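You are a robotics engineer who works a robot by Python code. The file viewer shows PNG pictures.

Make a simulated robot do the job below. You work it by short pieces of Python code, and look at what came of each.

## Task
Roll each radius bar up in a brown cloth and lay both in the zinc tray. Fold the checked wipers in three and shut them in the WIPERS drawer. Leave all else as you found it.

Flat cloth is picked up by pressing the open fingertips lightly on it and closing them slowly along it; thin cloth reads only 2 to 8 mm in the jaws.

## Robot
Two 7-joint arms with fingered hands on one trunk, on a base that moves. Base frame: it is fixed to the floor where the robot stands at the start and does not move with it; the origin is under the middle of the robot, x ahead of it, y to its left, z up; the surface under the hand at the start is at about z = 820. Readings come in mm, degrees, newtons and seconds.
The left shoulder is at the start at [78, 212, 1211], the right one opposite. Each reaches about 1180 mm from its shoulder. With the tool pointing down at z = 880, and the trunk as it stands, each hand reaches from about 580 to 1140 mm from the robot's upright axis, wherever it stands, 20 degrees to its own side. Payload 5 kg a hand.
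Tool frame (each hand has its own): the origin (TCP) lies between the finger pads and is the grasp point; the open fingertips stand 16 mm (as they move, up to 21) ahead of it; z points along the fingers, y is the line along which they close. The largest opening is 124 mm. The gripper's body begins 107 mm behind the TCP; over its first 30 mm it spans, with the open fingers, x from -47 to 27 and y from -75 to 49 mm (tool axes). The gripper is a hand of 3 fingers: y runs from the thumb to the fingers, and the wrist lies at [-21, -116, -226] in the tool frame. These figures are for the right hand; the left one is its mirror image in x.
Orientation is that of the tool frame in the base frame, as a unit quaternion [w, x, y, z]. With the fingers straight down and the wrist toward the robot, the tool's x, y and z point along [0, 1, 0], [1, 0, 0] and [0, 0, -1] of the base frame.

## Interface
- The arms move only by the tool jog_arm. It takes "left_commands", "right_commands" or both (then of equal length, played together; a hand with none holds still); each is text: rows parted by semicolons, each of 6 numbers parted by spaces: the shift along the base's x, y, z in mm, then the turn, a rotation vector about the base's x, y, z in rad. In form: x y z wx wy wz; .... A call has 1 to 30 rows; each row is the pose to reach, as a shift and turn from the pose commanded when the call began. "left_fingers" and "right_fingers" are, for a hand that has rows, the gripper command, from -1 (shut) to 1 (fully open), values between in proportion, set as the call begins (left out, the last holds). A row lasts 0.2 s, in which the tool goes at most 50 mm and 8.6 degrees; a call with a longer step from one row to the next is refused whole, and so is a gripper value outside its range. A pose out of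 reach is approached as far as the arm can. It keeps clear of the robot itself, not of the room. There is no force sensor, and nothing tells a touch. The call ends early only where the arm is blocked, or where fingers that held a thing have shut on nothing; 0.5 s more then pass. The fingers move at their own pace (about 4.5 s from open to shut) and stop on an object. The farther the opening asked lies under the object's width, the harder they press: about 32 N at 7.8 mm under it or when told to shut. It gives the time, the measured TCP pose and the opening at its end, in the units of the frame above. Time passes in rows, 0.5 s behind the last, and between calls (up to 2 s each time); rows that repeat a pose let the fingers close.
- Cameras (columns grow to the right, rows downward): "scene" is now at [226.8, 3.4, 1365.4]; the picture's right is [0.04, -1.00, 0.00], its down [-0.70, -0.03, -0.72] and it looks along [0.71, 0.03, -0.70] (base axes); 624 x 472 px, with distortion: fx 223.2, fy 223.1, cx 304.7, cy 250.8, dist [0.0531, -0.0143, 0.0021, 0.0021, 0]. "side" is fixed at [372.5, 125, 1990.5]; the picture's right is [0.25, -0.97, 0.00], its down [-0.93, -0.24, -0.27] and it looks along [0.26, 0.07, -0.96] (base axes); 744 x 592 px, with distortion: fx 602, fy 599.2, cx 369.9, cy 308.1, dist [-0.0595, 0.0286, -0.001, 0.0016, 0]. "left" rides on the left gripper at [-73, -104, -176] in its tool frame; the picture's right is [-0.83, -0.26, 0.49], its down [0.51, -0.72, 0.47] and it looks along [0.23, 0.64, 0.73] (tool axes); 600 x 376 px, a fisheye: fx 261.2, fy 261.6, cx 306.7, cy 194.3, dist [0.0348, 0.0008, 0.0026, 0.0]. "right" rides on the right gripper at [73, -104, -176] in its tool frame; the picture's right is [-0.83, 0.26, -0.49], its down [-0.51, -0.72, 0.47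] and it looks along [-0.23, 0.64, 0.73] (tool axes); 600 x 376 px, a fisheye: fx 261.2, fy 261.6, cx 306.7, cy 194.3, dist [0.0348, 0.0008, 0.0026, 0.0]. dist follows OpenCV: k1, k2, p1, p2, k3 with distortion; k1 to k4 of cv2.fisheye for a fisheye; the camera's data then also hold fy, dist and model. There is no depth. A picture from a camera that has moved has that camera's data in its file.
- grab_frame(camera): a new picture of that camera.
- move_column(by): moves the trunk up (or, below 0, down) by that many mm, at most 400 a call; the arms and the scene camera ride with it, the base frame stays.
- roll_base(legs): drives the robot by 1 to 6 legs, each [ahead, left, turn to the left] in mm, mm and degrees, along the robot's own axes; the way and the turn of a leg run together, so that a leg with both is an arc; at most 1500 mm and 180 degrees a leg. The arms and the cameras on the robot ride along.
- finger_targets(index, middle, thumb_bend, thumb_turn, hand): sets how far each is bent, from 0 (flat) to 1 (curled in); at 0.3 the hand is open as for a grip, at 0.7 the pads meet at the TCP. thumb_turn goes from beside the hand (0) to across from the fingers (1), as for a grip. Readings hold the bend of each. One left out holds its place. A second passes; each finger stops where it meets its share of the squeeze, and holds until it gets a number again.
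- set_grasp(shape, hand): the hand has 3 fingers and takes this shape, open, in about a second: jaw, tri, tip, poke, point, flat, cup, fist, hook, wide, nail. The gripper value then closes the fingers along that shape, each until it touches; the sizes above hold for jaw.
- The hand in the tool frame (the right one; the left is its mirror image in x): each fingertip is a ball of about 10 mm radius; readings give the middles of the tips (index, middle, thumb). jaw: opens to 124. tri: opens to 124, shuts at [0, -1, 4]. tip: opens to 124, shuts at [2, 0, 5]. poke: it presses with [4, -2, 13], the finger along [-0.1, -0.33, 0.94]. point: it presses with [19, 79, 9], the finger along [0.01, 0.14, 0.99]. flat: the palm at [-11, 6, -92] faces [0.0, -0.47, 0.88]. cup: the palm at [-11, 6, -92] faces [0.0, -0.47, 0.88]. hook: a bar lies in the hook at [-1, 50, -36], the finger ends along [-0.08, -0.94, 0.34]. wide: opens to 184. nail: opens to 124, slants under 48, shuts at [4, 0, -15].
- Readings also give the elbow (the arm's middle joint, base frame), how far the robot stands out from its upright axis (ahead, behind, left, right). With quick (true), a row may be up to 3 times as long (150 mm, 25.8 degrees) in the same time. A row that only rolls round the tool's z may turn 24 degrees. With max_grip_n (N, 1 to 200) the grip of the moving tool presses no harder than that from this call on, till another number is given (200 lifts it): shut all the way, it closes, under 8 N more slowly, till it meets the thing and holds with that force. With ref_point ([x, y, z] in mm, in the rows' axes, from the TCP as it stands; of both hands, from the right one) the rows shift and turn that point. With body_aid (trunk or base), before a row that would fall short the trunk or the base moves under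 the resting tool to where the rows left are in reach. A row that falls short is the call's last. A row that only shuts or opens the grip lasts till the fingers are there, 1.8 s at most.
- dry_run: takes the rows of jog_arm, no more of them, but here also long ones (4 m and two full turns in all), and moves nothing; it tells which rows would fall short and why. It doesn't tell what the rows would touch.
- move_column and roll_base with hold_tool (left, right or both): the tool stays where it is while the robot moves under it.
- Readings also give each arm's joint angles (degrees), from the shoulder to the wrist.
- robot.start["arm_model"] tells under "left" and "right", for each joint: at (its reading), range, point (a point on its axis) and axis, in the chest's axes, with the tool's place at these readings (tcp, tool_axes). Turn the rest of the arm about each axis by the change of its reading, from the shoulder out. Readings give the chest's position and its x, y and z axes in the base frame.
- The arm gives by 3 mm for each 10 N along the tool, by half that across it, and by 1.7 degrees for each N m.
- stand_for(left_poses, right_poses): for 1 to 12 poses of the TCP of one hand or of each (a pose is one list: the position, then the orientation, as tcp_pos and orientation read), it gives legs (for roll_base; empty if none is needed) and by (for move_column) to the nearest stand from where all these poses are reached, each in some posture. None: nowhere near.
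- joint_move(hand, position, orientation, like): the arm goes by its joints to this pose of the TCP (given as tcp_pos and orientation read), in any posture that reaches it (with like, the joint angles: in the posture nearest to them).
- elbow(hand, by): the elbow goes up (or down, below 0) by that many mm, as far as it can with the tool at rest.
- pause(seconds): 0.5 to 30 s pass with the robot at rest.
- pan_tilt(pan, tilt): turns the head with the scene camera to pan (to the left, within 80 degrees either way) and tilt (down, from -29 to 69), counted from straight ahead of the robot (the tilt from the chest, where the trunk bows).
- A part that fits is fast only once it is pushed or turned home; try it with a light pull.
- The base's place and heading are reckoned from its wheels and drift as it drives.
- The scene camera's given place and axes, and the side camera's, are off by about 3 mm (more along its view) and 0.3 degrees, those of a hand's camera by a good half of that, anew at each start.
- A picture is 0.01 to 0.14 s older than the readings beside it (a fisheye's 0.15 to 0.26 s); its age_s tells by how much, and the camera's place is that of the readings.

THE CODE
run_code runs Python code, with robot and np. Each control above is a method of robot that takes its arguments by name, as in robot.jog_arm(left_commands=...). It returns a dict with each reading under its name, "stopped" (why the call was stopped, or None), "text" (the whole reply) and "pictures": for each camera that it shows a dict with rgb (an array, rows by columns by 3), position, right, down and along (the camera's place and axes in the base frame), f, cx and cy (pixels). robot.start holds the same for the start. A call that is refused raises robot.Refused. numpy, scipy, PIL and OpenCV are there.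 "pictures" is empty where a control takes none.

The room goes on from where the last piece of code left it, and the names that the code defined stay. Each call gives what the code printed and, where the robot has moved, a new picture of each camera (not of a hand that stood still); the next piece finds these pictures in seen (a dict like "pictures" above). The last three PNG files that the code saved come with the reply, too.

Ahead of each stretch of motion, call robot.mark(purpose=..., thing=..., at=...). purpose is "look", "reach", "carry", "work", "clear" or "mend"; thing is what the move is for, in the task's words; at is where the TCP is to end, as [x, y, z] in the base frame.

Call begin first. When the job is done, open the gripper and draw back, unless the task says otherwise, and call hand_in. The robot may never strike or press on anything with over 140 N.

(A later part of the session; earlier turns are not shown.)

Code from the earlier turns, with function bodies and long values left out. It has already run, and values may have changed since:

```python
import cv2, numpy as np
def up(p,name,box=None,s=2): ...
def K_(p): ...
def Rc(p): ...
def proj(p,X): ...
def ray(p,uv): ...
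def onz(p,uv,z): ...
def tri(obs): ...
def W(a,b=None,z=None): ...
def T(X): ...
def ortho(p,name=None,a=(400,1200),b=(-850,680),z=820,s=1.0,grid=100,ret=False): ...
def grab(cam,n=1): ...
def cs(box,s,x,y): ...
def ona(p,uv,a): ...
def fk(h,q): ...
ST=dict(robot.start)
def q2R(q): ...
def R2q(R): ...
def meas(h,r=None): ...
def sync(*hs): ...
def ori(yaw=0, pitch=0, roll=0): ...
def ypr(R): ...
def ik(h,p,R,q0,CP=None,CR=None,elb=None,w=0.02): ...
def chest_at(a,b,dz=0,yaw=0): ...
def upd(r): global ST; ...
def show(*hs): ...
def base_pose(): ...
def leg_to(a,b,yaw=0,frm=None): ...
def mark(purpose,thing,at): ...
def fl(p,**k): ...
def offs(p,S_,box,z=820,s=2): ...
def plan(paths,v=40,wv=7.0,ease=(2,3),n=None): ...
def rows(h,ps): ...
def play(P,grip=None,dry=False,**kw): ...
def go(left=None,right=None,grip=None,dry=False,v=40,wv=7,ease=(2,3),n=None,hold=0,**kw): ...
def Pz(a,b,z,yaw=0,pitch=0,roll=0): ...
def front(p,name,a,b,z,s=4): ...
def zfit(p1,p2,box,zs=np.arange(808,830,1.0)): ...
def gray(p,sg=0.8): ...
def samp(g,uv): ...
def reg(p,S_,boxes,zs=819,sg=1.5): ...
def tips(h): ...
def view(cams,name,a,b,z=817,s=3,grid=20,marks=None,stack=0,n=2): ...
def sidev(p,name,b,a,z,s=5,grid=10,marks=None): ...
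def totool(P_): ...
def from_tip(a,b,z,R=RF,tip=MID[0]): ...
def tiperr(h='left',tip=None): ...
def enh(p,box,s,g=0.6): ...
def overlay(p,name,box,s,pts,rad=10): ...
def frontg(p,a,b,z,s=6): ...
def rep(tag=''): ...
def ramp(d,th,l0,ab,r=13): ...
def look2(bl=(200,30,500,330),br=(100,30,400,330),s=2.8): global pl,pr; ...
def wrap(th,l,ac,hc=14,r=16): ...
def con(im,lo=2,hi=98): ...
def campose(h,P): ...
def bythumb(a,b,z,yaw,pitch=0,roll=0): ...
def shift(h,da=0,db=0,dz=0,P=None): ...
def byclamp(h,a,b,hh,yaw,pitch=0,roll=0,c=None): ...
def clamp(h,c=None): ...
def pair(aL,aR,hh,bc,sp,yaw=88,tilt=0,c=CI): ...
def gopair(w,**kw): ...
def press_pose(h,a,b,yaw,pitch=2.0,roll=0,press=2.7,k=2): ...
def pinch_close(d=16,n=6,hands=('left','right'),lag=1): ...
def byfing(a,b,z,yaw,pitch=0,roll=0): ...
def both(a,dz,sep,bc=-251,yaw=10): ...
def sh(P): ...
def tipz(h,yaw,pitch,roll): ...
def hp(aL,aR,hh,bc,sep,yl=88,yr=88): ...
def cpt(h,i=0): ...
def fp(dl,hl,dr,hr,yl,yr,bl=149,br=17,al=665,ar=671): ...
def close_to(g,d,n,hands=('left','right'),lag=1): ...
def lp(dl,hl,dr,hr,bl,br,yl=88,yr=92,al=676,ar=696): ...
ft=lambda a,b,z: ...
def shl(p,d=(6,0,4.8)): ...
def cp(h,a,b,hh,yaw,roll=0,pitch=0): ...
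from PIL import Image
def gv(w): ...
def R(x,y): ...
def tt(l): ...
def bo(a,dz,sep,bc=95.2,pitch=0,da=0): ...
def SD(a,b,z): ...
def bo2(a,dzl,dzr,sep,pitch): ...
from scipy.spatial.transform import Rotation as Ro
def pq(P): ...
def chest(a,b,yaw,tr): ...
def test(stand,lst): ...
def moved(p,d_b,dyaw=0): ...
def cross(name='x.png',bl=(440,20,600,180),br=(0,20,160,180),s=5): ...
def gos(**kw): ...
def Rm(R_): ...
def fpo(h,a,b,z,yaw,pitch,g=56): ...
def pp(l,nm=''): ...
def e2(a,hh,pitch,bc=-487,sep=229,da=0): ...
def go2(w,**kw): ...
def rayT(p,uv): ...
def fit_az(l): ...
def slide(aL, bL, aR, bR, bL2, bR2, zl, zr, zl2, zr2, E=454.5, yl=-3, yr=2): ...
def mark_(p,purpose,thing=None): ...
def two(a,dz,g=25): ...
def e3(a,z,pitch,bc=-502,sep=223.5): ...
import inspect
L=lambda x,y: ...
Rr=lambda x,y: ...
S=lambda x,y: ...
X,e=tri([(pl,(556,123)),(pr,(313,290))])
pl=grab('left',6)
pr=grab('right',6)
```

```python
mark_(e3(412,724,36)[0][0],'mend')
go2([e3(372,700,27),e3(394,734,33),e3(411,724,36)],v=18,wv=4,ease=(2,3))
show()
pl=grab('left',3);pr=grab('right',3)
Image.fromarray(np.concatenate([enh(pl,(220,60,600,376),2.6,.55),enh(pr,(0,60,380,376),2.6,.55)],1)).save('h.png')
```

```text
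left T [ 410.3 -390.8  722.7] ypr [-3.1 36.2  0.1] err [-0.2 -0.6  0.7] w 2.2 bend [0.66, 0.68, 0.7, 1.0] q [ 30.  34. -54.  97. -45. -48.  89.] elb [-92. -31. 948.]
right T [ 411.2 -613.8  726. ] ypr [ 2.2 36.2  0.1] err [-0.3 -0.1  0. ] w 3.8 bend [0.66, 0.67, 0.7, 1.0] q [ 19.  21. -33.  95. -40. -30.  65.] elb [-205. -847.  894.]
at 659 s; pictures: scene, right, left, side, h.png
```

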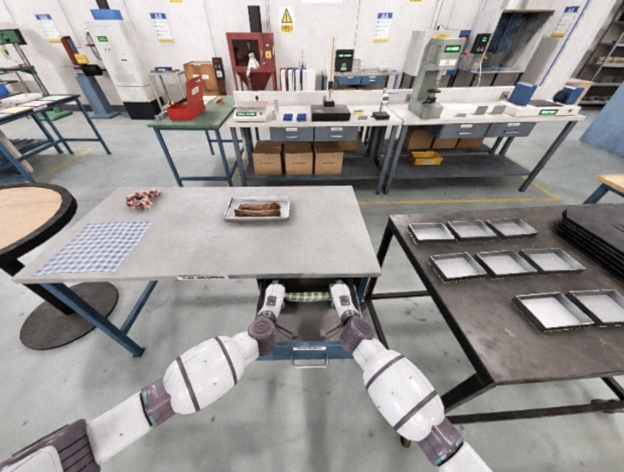

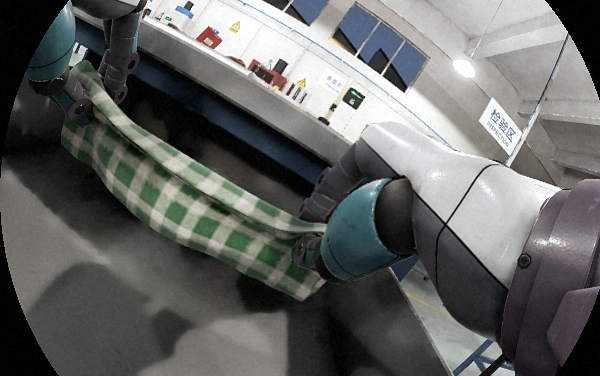

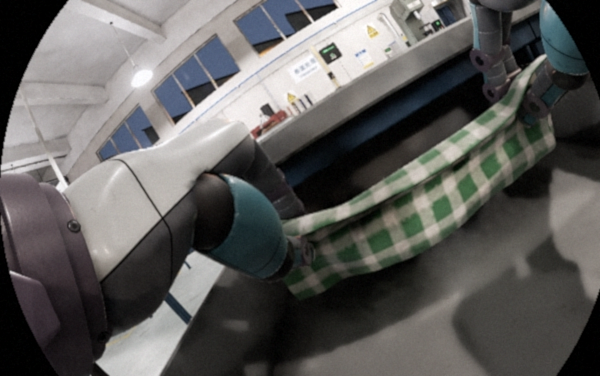

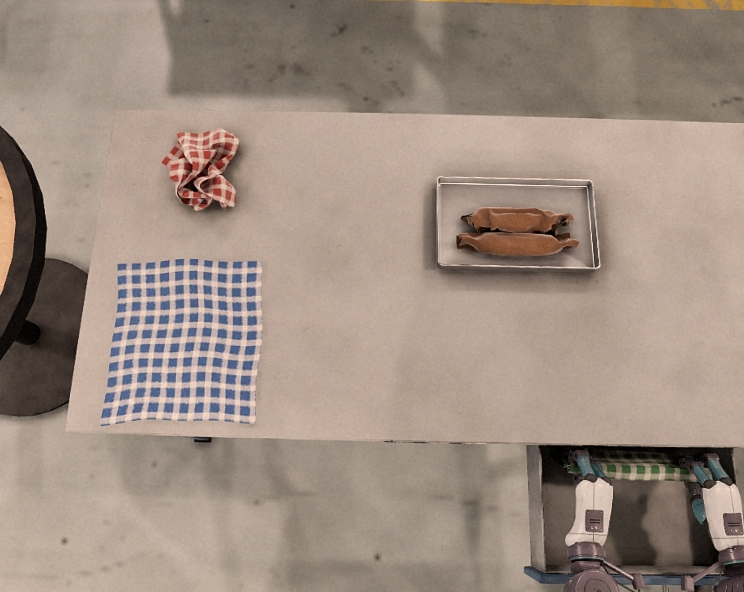

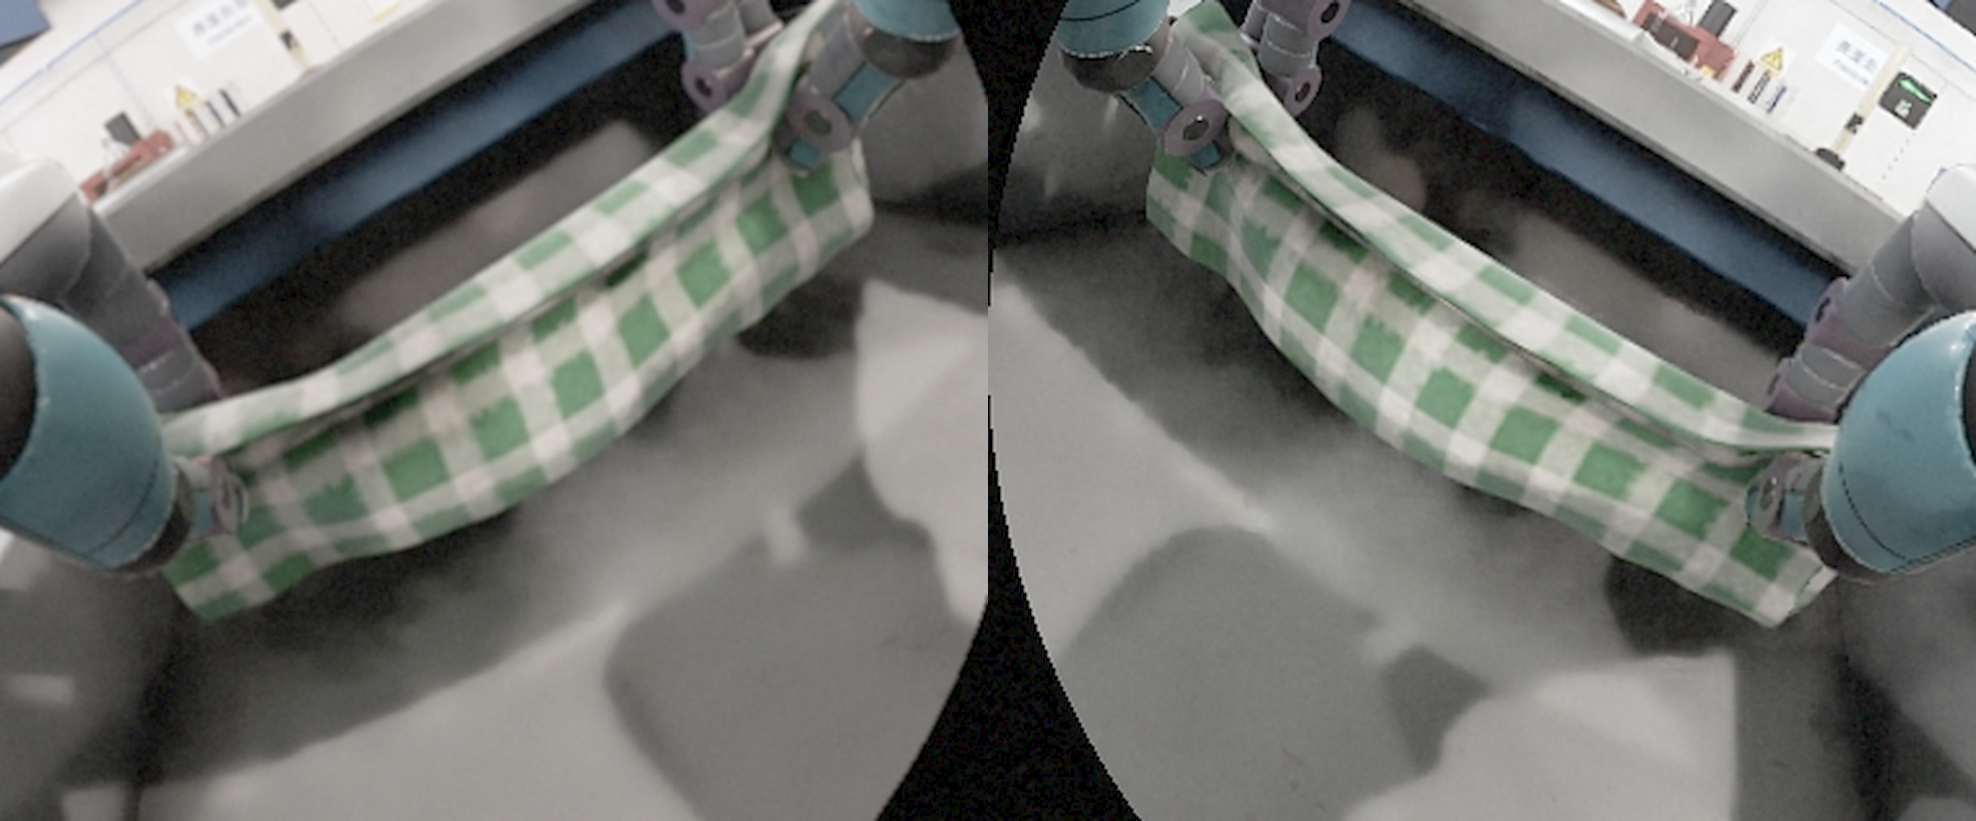

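```python
L=lambda x,y:(220+x/2.6-.3,60+y/2.6-.3); Rr=lambda x,y:((x-988)/2.6-.3,60+y/2.6-.3)
for nm,l,r_ in [('LL',L(205,622),Rr(1147,217)),('LR',L(868,230),Rr(1773,627)),('m1',L(488,515),Rr(1342,407)),('m2',L(560,478),Rr(1392,446)),('m3',L(632,428),Rr(1457,480))]:
    X,e=tri([(pl,l),(pr,r_)]); print(nm,T(X).round(1),e)
```

```text
LL [ 438.3 -340.2  663.8] [array([ 0.1, -0.1]), array([-0.1, -0. ])]
LR [ 413.4 -641.8  671.2] [array([-1.8, -2.5]), array([-1.4,  2.8])]
m1 [ 444.9 -458.8  641.1] [array([-0.3, -0.7]), array([-0.5,  0.6])]
m2 [ 431.  -488.7  648.7] [array([-0.6, -1.1]), array([-0.7,  1. ])]
m3 [ 420.  -518.4  658.6] [array([-1.1, -1.8]), array([-1.1,  1.8])]
at 659 s; pictures: none, as the robot has not moved
```

```python
mark_(e3(350,668,24)[0][0],'carry')
go2([e3(409,705,37),e3(392,693,35),e3(368,684,29),e3(350,668,24)],v=13,wv=4,ease=(2,2))
show()
pl=grab('left',3);pr=grab('right',3)
Image.fromarray(np.concatenate([enh(pl,(220,40,600,320),2.6,.5),enh(pr,(0,40,380,320),2.6,.5)],1)).save('h.png')
Image.fromarray(enh(grab('side',4),(520,440,744,592),5,.6)).save('s.png')
```

```text
left T [ 349.9 -389.9  666.6] ypr [-3.2 24.   0.2] err [0.4 0.4 0.6] w 2.2 bend [0.66, 0.68, 0.7, 1.0] q [ 28.  35. -56.  99. -32. -51.  82.] elb [-104.  -20.  950.]
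right T [ 350.5 -612.9  669.8] ypr [ 1.9 24.2  0.3] err [ 0.   0.9 -0.2] w 3.8 bend [0.66, 0.67, 0.7, 1.0] q [ 19.  25. -38.  97. -27. -38.  59.] elb [-215. -875.  904.]
at 661 s; pictures: scene, right, left, side, h.png, s.png
```

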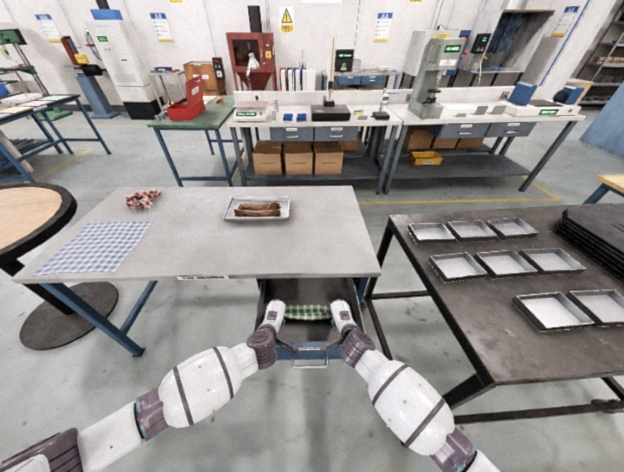

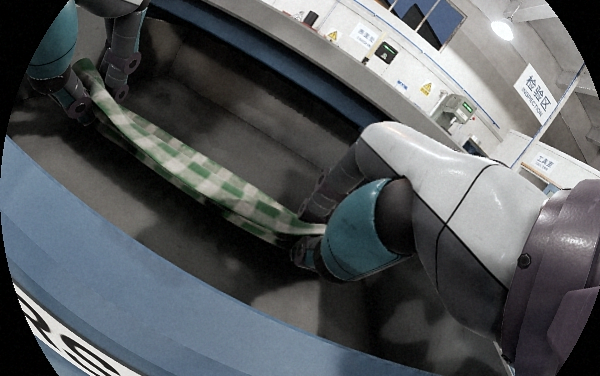

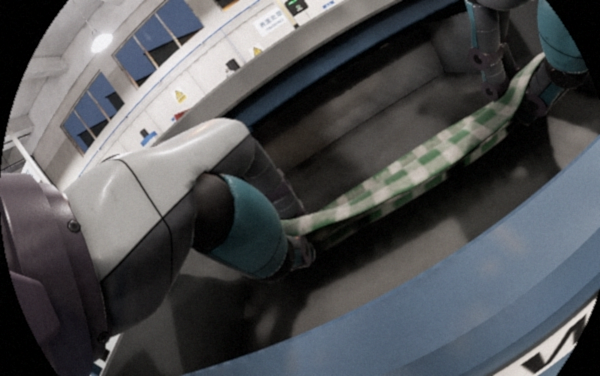

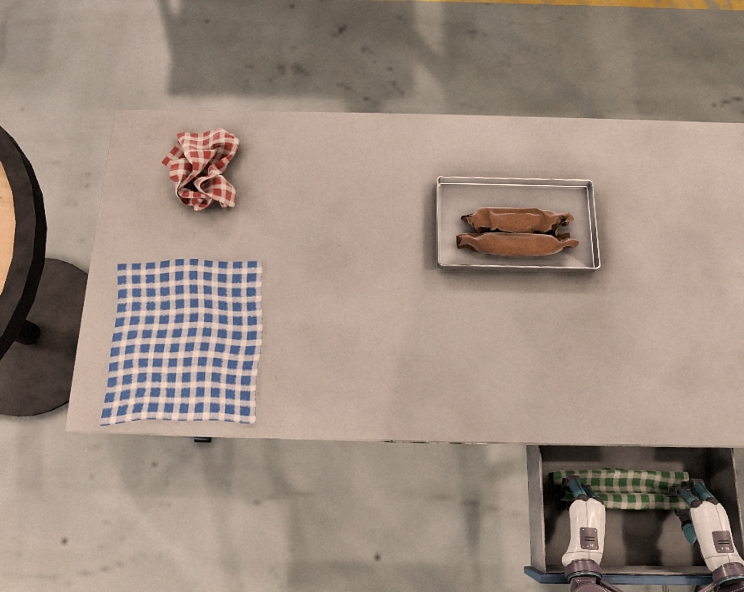

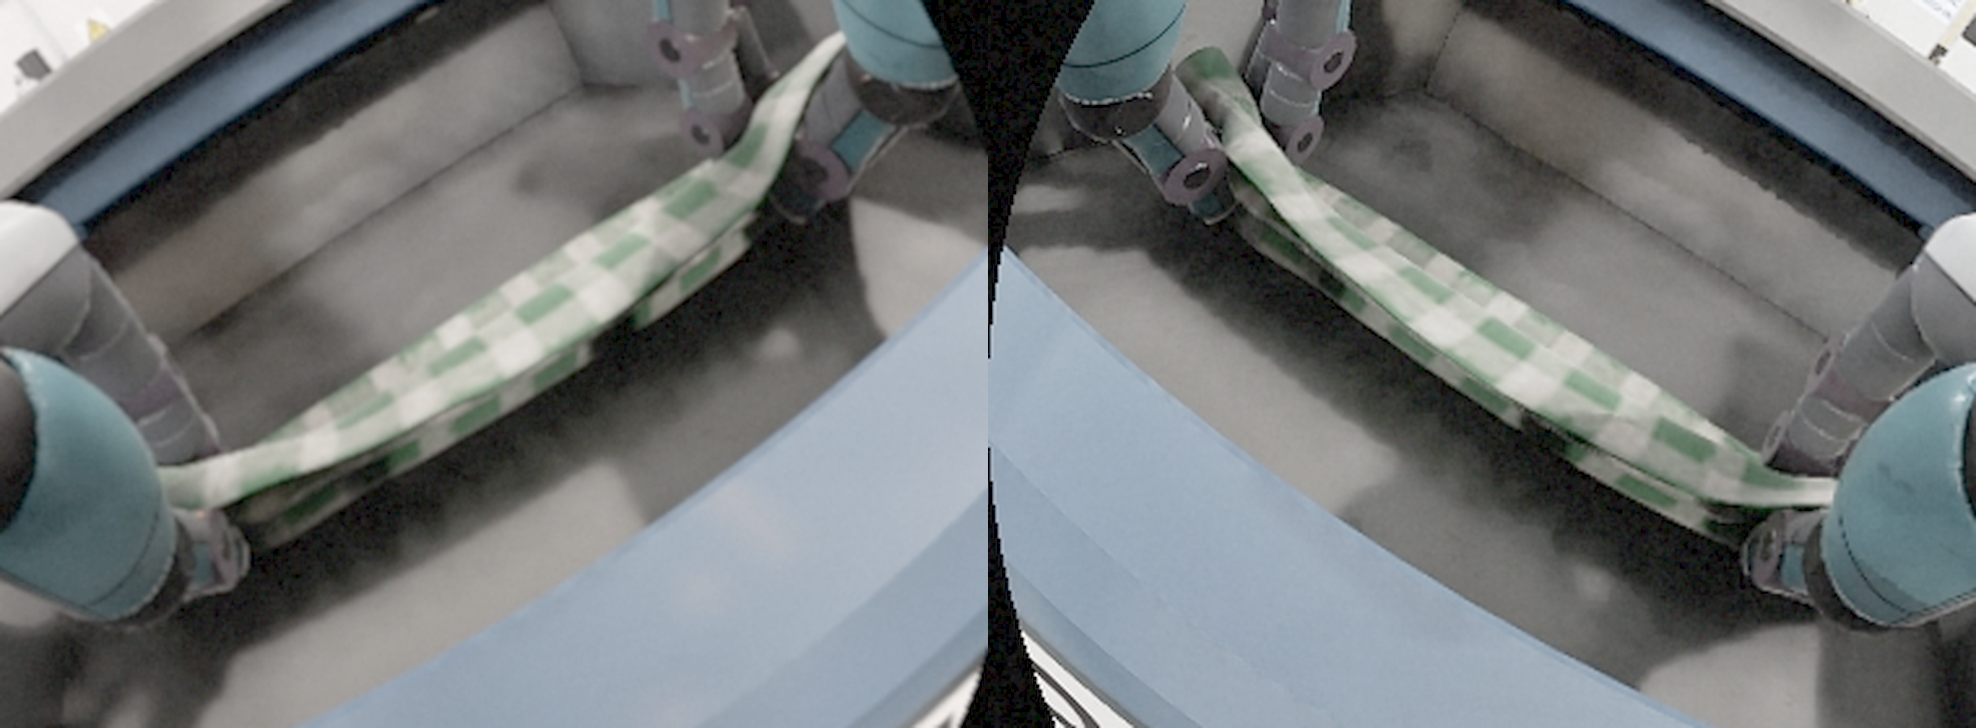

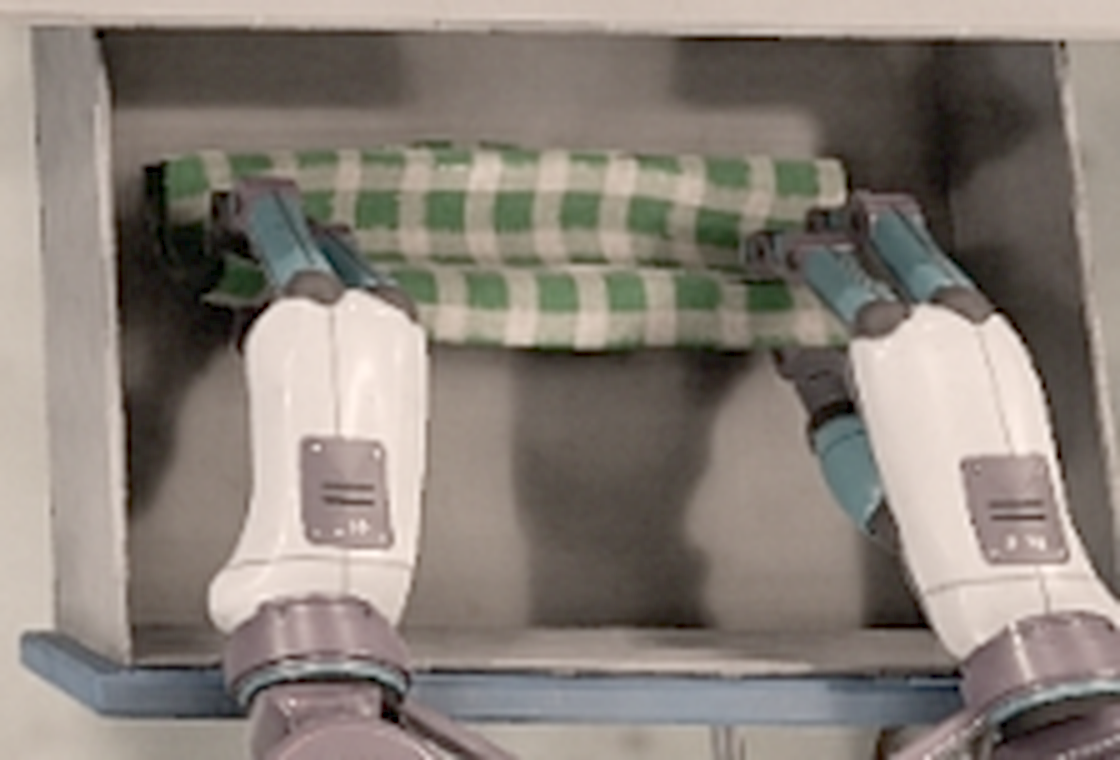

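```python
mark_(e3(318,800,10)[0][0],'clear')
go2([e3(346,673,23)],grip={'left':46,'right':46},n=6,ease=(1,1))
go2([e3(324,679,15),e3(312,700,12),e3(316,760,10)],v=18,wv=5,ease=(2,2))
show()
pl=grab('left',3);pr=grab('right',3)
Image.fromarray(np.concatenate([enh(pl,(220,40,600,376),2.6,.5),enh(pr,(0,40,380,376),2.6,.5)],1)).save('h.png')
Image.fromarray(enh(grab('side',4),(520,440,744,592),5,.6)).save('s.png')
```

```text
left T [ 315.7 -390.   758.4] ypr [-2.8 10.3 -0. ] err [0.2 0.2 0.4] w 46.4 bend [0.55, 0.55, 0.55, 1.0] q [ 35.  41. -57. 114.  -5. -67.  68.] elb [-67.  16. 992.]
right T [ 316.8 -613.3  762.3] ypr [ 1.9 10.3  0.2] err [0.3 0.5 0.3] w 47.0 bend [0.55, 0.55, 0.55, 1.0] q [ 26.  32. -42. 113.  -2. -62.  48.] elb [-172. -929.  939.]
at 665 s; pictures: scene, right, left, side, h.png, s.png
```

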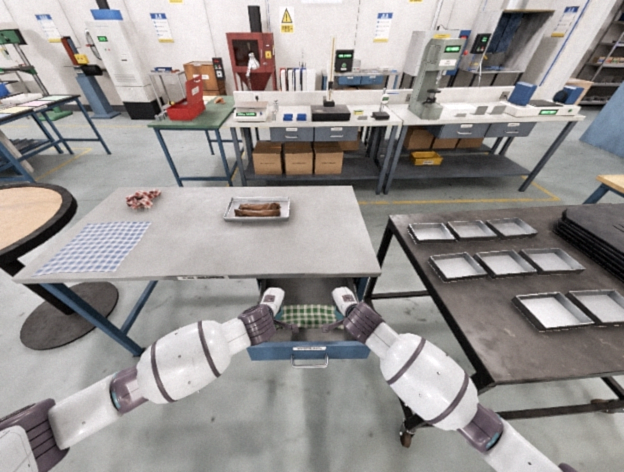

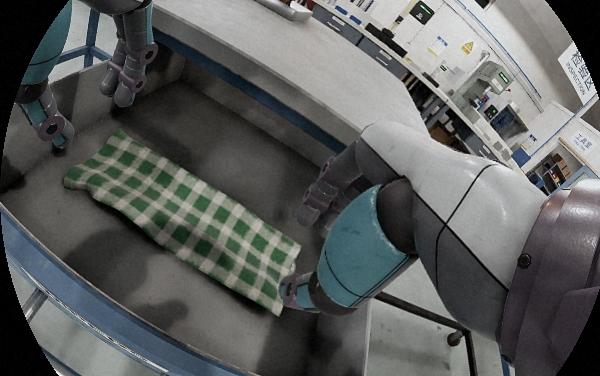

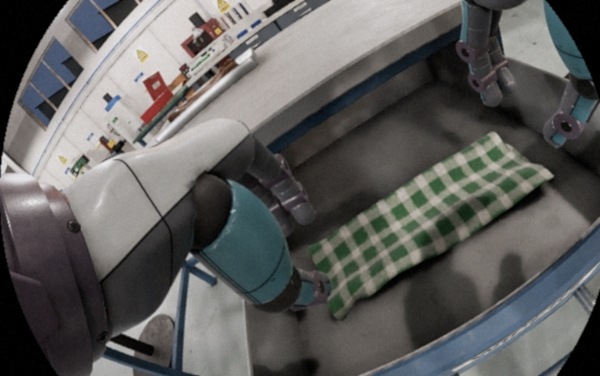

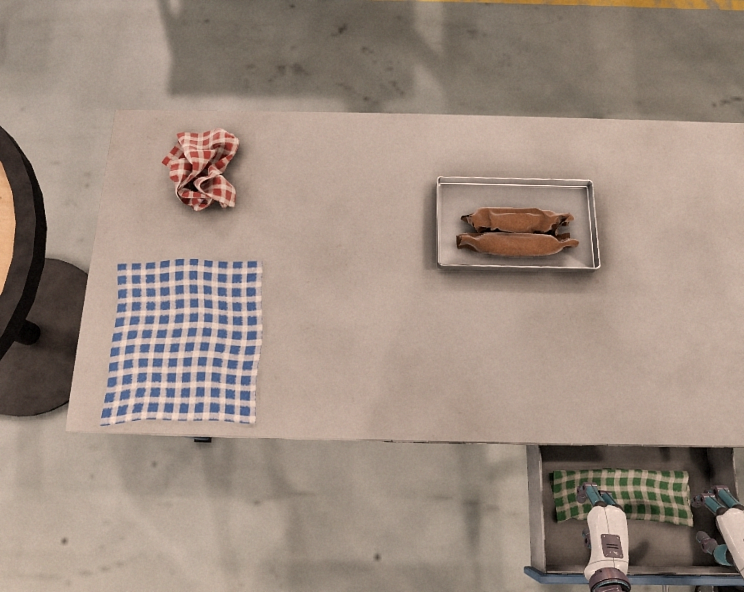

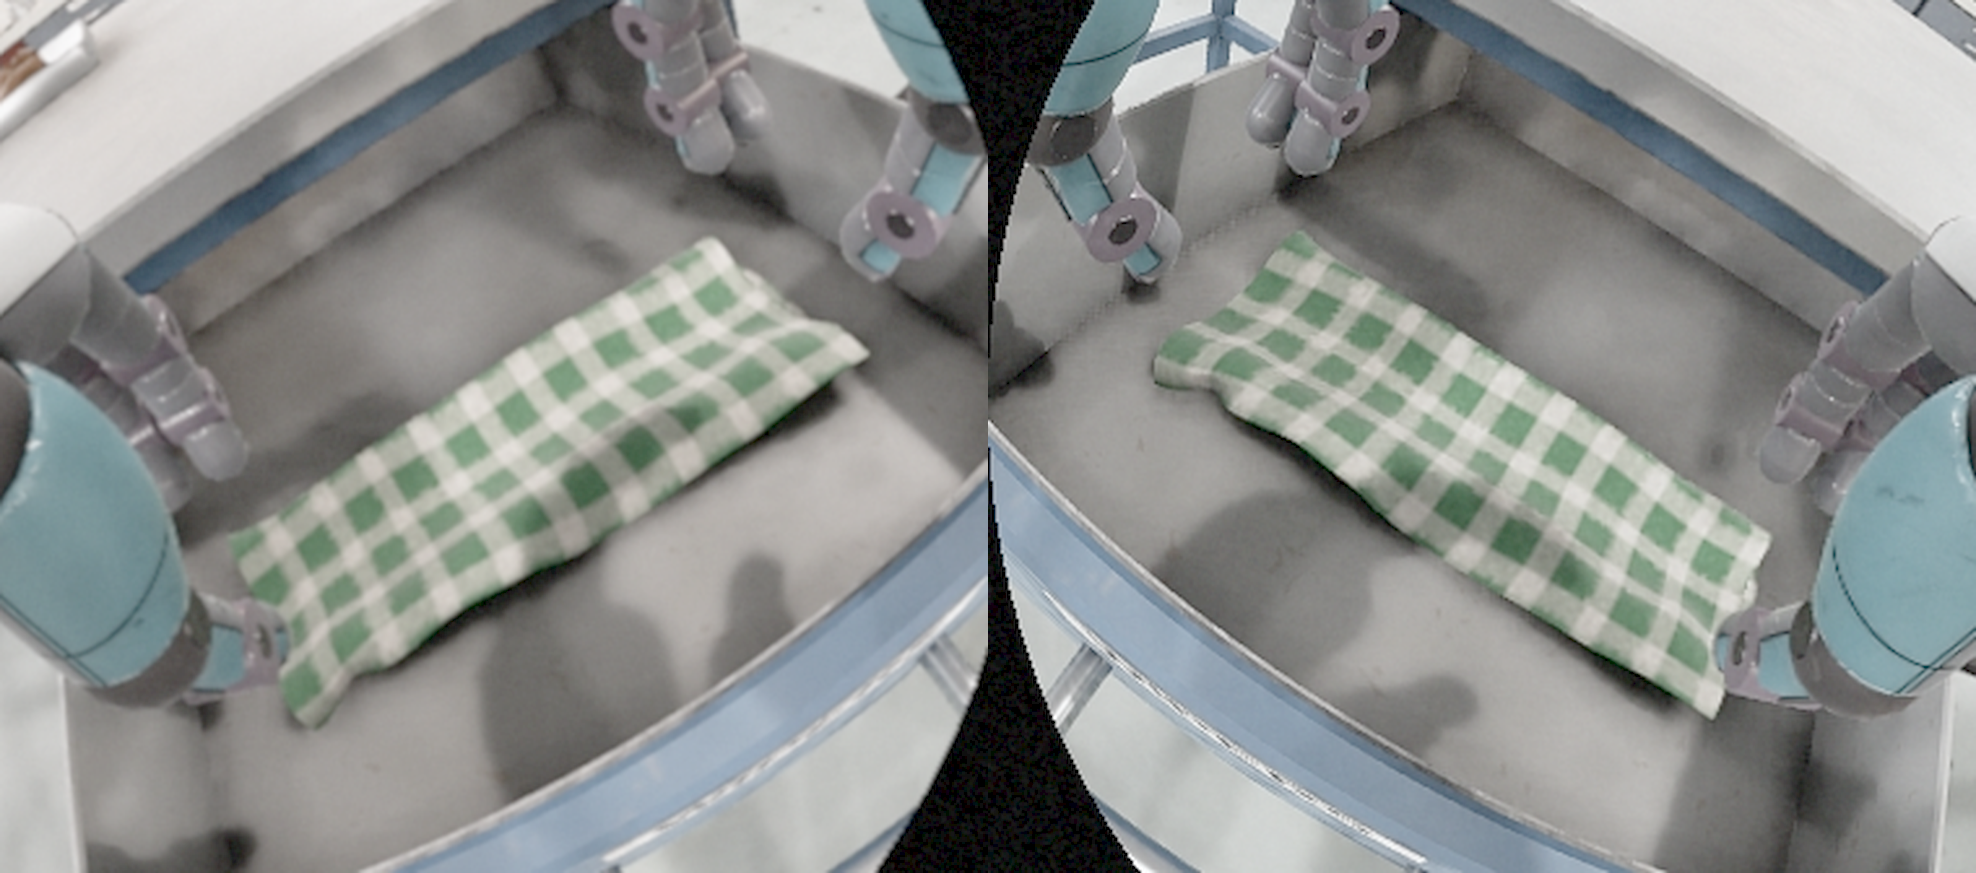

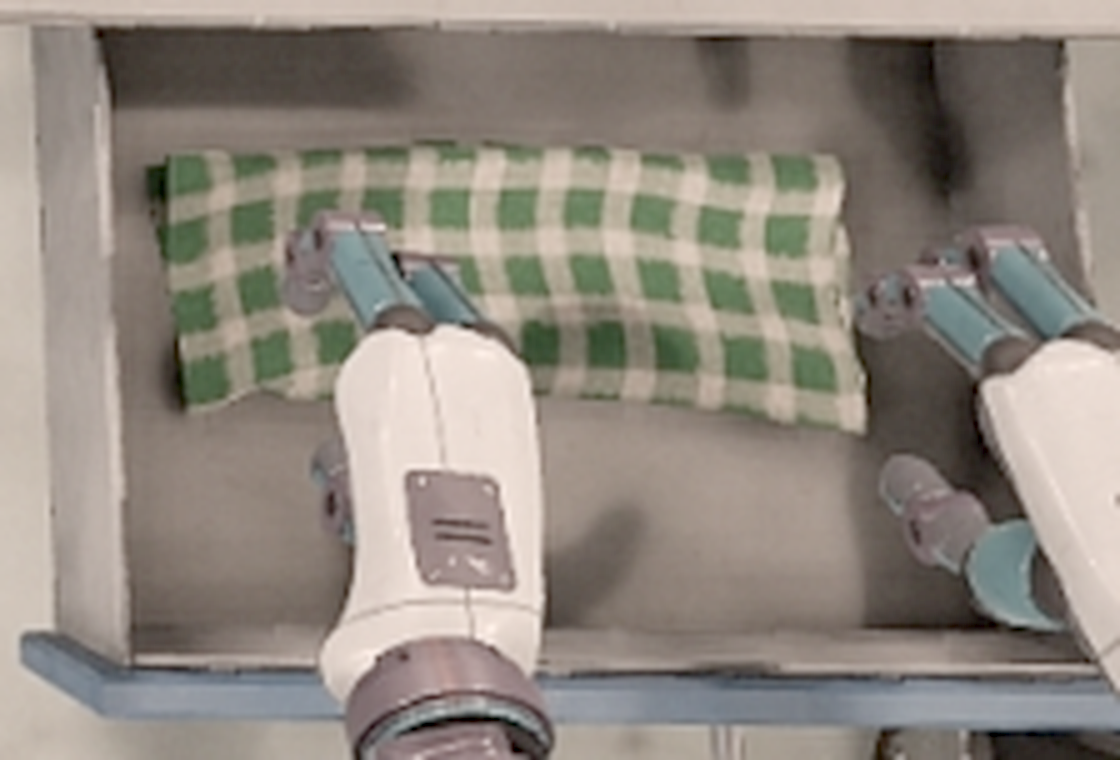

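```python
view(['side'],'v.png',(430,850),(220,640),817,2.4)
Image.fromarray(np.concatenate([enh(grab('left',5),(290,230,400,330),7,.55),enh(grab('right',5),(50,120,160,220),7,.55)],1)).save('h.png')
print({k:v for k,v in ST.items() if k not in('text',)}.keys())
print(ST.get('text'))
```

```text
dict_keys(['stopped', 'time_s', 'left_tcp_pos', 'left_orientation', 'left_gripper_width', 'left_shape', 'left_bend', 'left_fingertips', 'left_joint angles', 'left_elbow', 'right_tcp_pos', 'right_orientation', 'right_gripper_width', 'right_shape', 'right_bend', 'right_fingertips', 'right_joint angles', 'right_elbow', 'trunk travel left (down, up)', 'robot x, y, heading', 'stands out', 'chest position', 'chest axes', 'head pan, tilt', 'pictures', 'arm_model', "left joints allow a turn about the tool's z of", "right joints allow a turn about the tool's z of", 'stopped in row 2 (left hand)', 'stopped in row 4 (right hand)'])
time_s: 665.0
left_tcp_pos: [395.3, -309.0, 758.4]
left_orientation: [0.058, 0.639, 0.764, 0.069]
left_gripper_width: 46.4
left_shape: jaw
left_bend: [0.55, 0.55, 0.55, 1.0]
left_fingertips: [[-8.1, 32.8, 4.5], [15.6, 33.5, 4.7], [-0.2, -34.4, 3.8]]
left_joint angles: [34.6, 41.0, -56.9, 114.4, -4.8, -67.3, 68.1]
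left_elbow: [-69.1, 0.8, 992.1]
right_tcp_pos: [446.6, -526.3, 762.3]
right_orientation: [0.053, 0.607, 0.79, 0.072]
right_gripper_width: 47.0
right_shape: jaw
right_bend: [0.55, 0.55, 0.55, 1.0]
right_fingertips: [[9.1, 32.7, 5.7], [-14.3, 32.8, 5.2], [0.6, -34.6, 4.4]]
right_joint angles: [25.6, 32.4, -41.6, 112.6, -1.6, -62.2, 47.6]
right_elbow: [41.1, -944.1, 939.1]
left joints allow a turn about the tool's z of: [280.0, -100.0]
right joints allow a turn about the tool's z of: [90.0, -270.0]
trunk travel left (down, up): [-527.0, 37.0]
robot x, y, heading: [-165.6, -525.2, 9.1]
stands out: [680.0, 260.0, 590.0, 540.0]
chest position: [-152.1, -521.8, 1348.7]
chest axes: [[0.954, 0.155, -0.2567], [-0.1604, 0.9871, 0.0], [0.2534, 0.0411, 0.9665]]
head pan, tilt: [2.3, 44.3]
at 665 s; pictures: v.png, h.png
```

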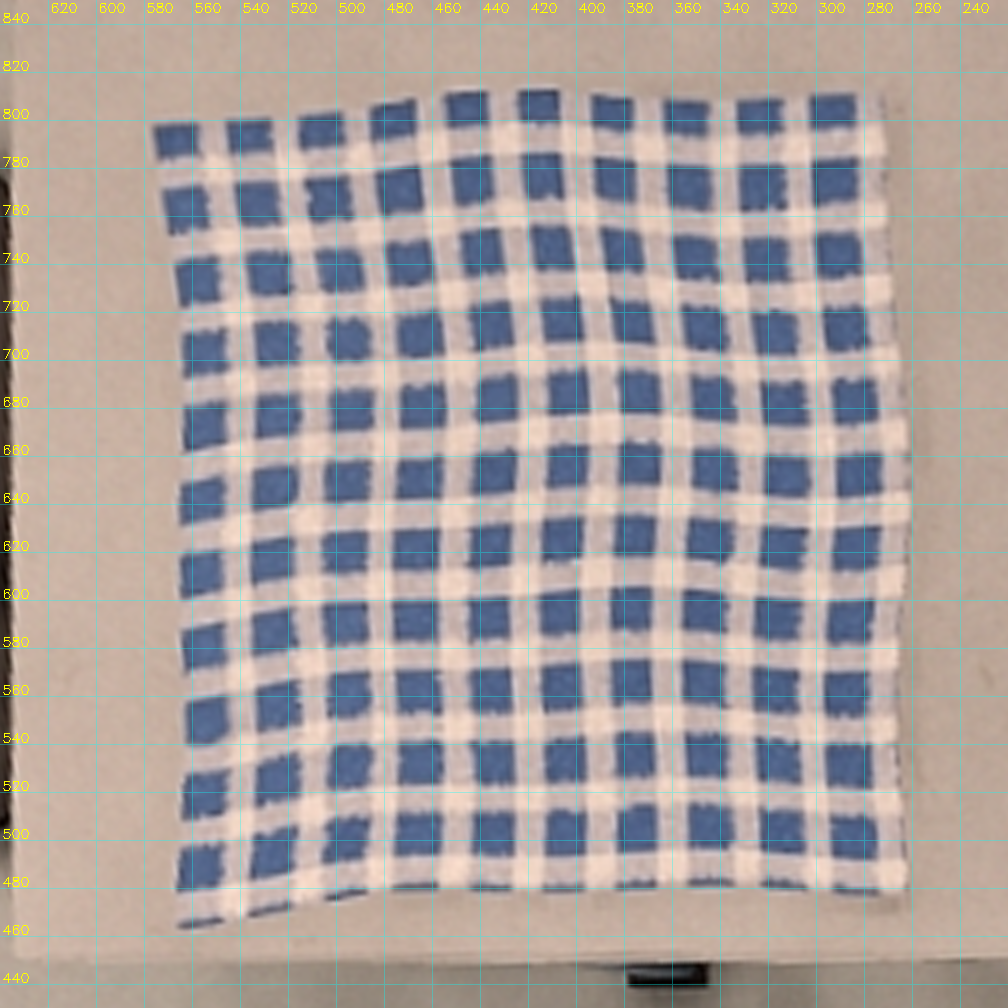

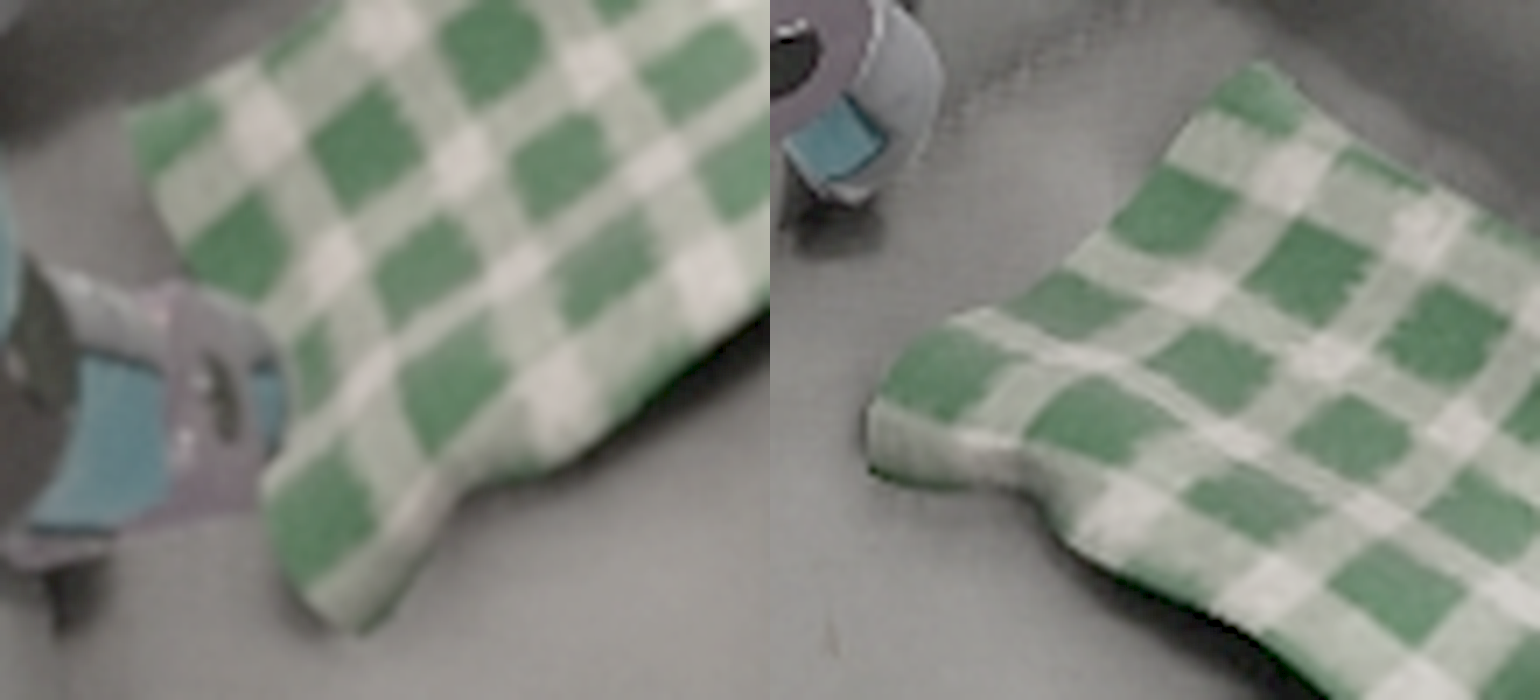

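```python
ps=grab('side',2);pc=grab('scene',2)
print(T(onz(ps,(22,335),20)), T(onz(pc,(70,315),20)))
for z in (750,900,1050):
    print(z,[T(onz(ps,uv,z)).round().tolist() for uv in [(0,128),(35,180),(46,240),(25,310),(0,355)]],[T(onz(pc,uv,z)).round().tolist() for uv in [(0,186),(50,185),(76,205),(50,235),(0,268)]])
```

```text
[[ 807.8 1239.4   20. ]] [[ 789.8 1188.7   20. ]]
750 [[[1159.0, 944.0, 750.0]], [[1023.0, 832.0, 750.0]], [[874.0, 779.0, 750.0]], [[709.0, 798.0, 750.0]], [[608.0, 835.0, 750.0]]] [[[1325.0, 1497.0, 750.0]], [[1331.0, 1182.0, 750.0]], [[1083.0, 852.0, 750.0]], [[807.0, 791.0, 750.0]], [[587.0, 836.0, 750.0]]]
900 [[[1066.0, 834.0, 900.0]], [[946.0, 736.0, 900.0]], [[815.0, 689.0, 900.0]], [[671.0, 706.0, 900.0]], [[582.0, 739.0, 900.0]]] [[[1040.0, 1108.0, 900.0]], [[1044.0, 855.0, 900.0]], [[846.0, 590.0, 900.0]], [[624.0, 541.0, 900.0]], [[447.0, 577.0, 900.0]]]
1050 [[[973.0, 725.0, 1050.0]], [[870.0, 640.0, 1050.0]], [[757.0, 600.0, 1050.0]], [[632.0, 614.0, 1050.0]], [[556.0, 642.0, 1050.0]]] [[[755.0, 719.0, 1050.0]], [[758.0, 528.0, 1050.0]], [[608.0, 327.0, 1050.0]], [[440.0, 291.0, 1050.0]], [[307.0, 318.0, 1050.0]]]
at 665 s; pictures: none, as the robot has not moved
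```

```python
THING='blue checked wiper'
def rel(pose,frm,to):
    # pose given for stand 'frm' (a,b,yaw) -> same pose relative to the robot at stand 'to'
    p,R_=pose; d=Ro.from_euler('z',np.radians(to[2]-frm[2]))
    return (W(to[0],to[1],0)+d.apply(p-W(frm[0],frm[1],0)), Ro.from_matrix(d.as_matrix()@Rm(R_)) if isinstance(R_,Ro) else d.as_matrix()@Rm(R_))
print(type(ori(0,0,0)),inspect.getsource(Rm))
SB=(-279,415,0); cur=base_pose()
Lp=rel(fpo('left',505,537,885,-3,-3),SB,cur); Rp=rel(fpo('right',510,293,888,2,-3),SB,cur)
print(T(Lp[0]),T(Rp[0]))
a,b=e3(345,850,5)
go(left=[a,Lp],right=[b,Rp],dry=True)
```

```text
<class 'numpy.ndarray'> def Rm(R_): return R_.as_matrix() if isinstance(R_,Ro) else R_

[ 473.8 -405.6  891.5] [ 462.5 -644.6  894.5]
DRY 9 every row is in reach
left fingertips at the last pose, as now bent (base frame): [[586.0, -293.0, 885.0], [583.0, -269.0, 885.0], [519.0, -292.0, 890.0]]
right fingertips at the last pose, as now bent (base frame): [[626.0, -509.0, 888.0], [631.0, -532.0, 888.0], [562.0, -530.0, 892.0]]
at 665 s; pictures: scene, side
```

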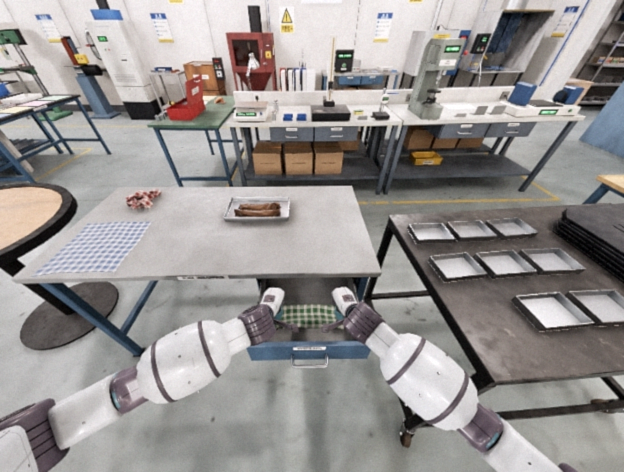

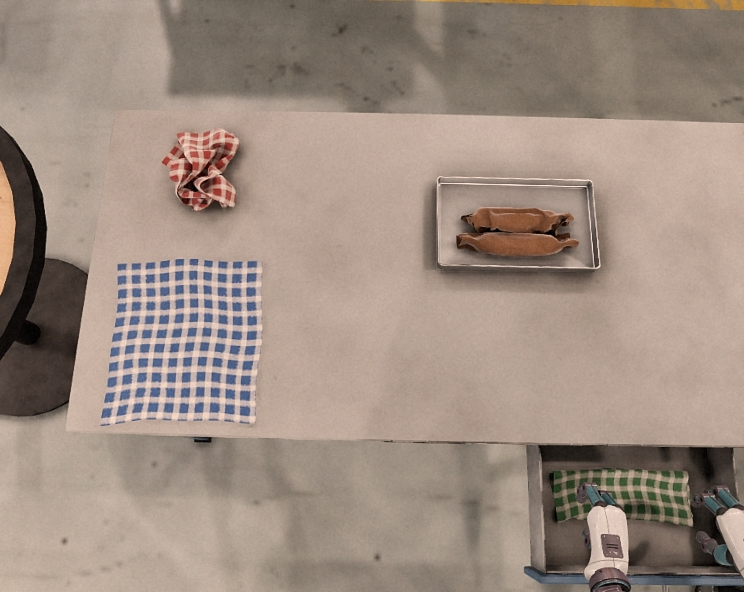

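```python
mark_(fpo('left',505,537,885,-3,-3)[0],'reach')
gos(left=[a,Lp],right=[b,Rp],grip={'left':56,'right':56},v=40)
show()
mark_(Lp[0],'look')
r=upd(robot.pan_tilt(pan=65,tilt=44))
up(grab('scene',2),'c.png',(0,0,624,472),1.8)
```

```text
left T [ 473.5 -405.1  892.3] ypr [-6.6 -2.9  0.3] err [-0.3  0.5  0.8] w 54.4 bend [0.52, 0.52, 0.54, 1.0] q [ 58.  33. -52.  99.  29. -78.  46.] elb [  83.  -45. 1055.]
right T [ 462.5 -644.1  894.9] ypr [-1.6 -2.9  0.1] err [-0.1  0.5  0.4] w 54.7 bend [0.52, 0.52, 0.54, 1.0] q [ 50.  26. -37.  99.  22. -82.  36.] elb [   1. -893.  998.]
at 669 s; pictures: scene, right, left, side, c.png
```

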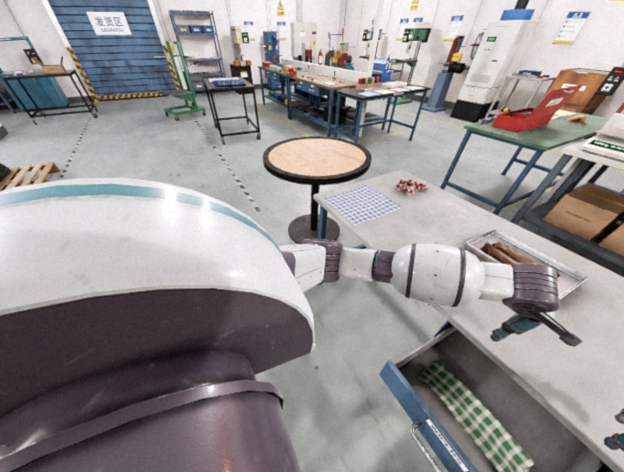

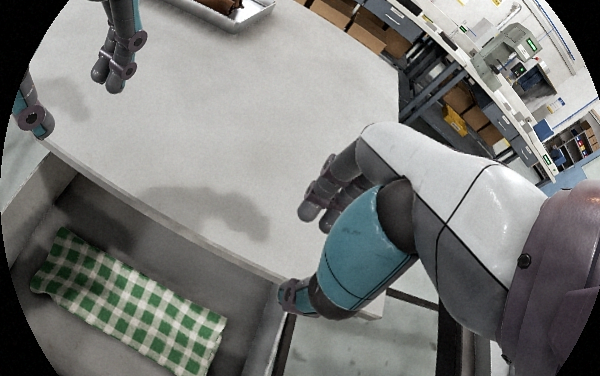

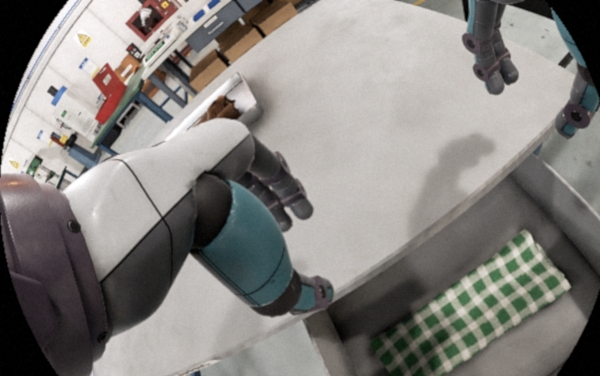

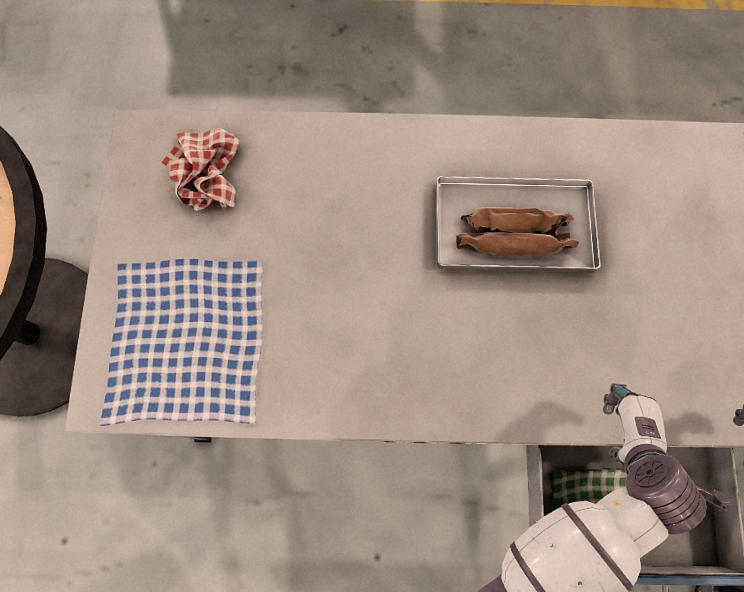

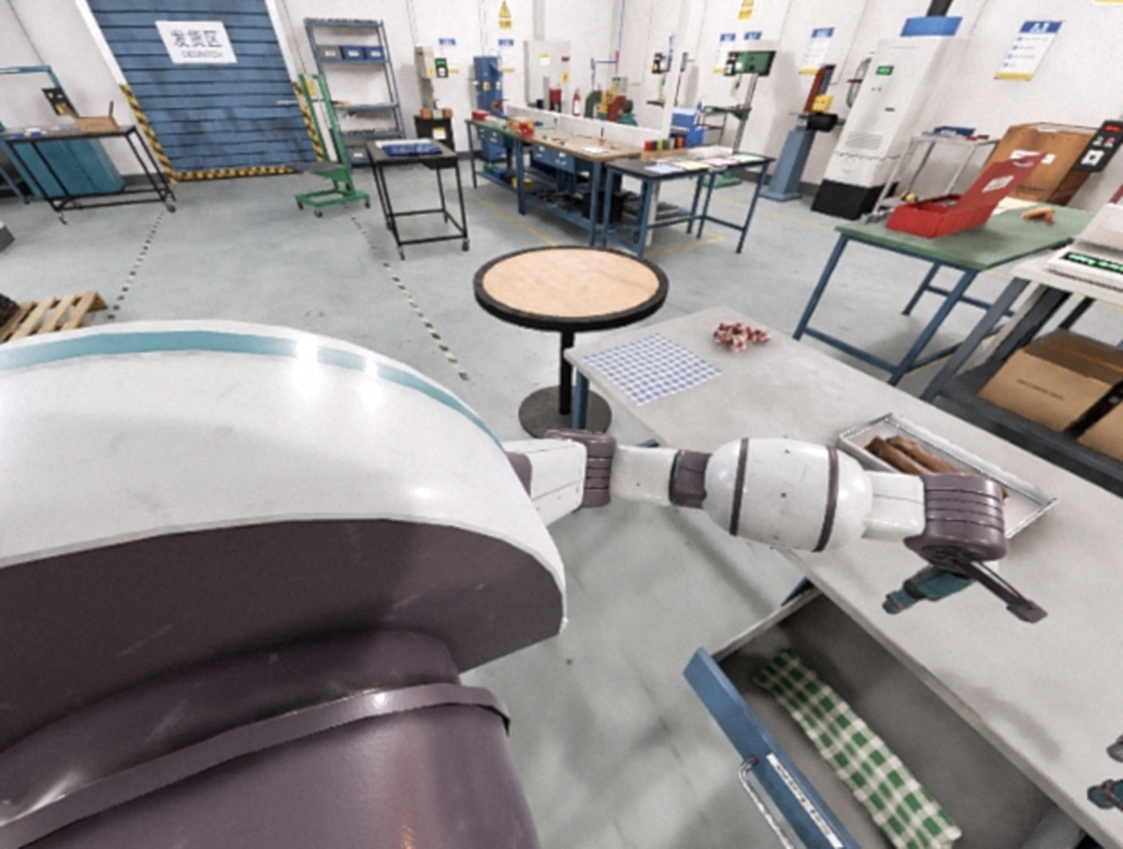

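```python
mark_(fpo('left',505,537,885,-3,-3)[0],'reach')
r=upd(robot.roll_base(legs=[leg_to(*SB)])); sync(); print(base_pose())
r=upd(robot.pan_tilt(pan=0,tilt=44))
show()
look2((200,0,600,376),(0,0,400,376),2.2)
view(['side','left','right'],'v.png',(430,640),(220,640),818,2.4)
```

```text
(np.float64(-277.7231565827991), np.float64(407.62142767240056), -0.1999999999999993)
left T [469.6 519.5 891.7] ypr [-3.5 -2.8 -0. ] err [-0.  -0.2  0. ] w 54.4 bend [0.52, 0.52, 0.54, 1.0] q [ 58.  33. -52.  99.  29. -77.  46.] elb [  57.  857. 1055.]
right T [472.8 280.4 894.4] ypr [ 1.8 -2.8  0.2] err [ 0.1 -0.2 -0.1] w 54.7 bend [0.52, 0.52, 0.54, 1.0] q [ 50.  26. -37.  99.  22. -82.  36.] elb [ 27.   4. 997.]
at 679 s; pictures: scene, right, left, side, h.png, v.png
```

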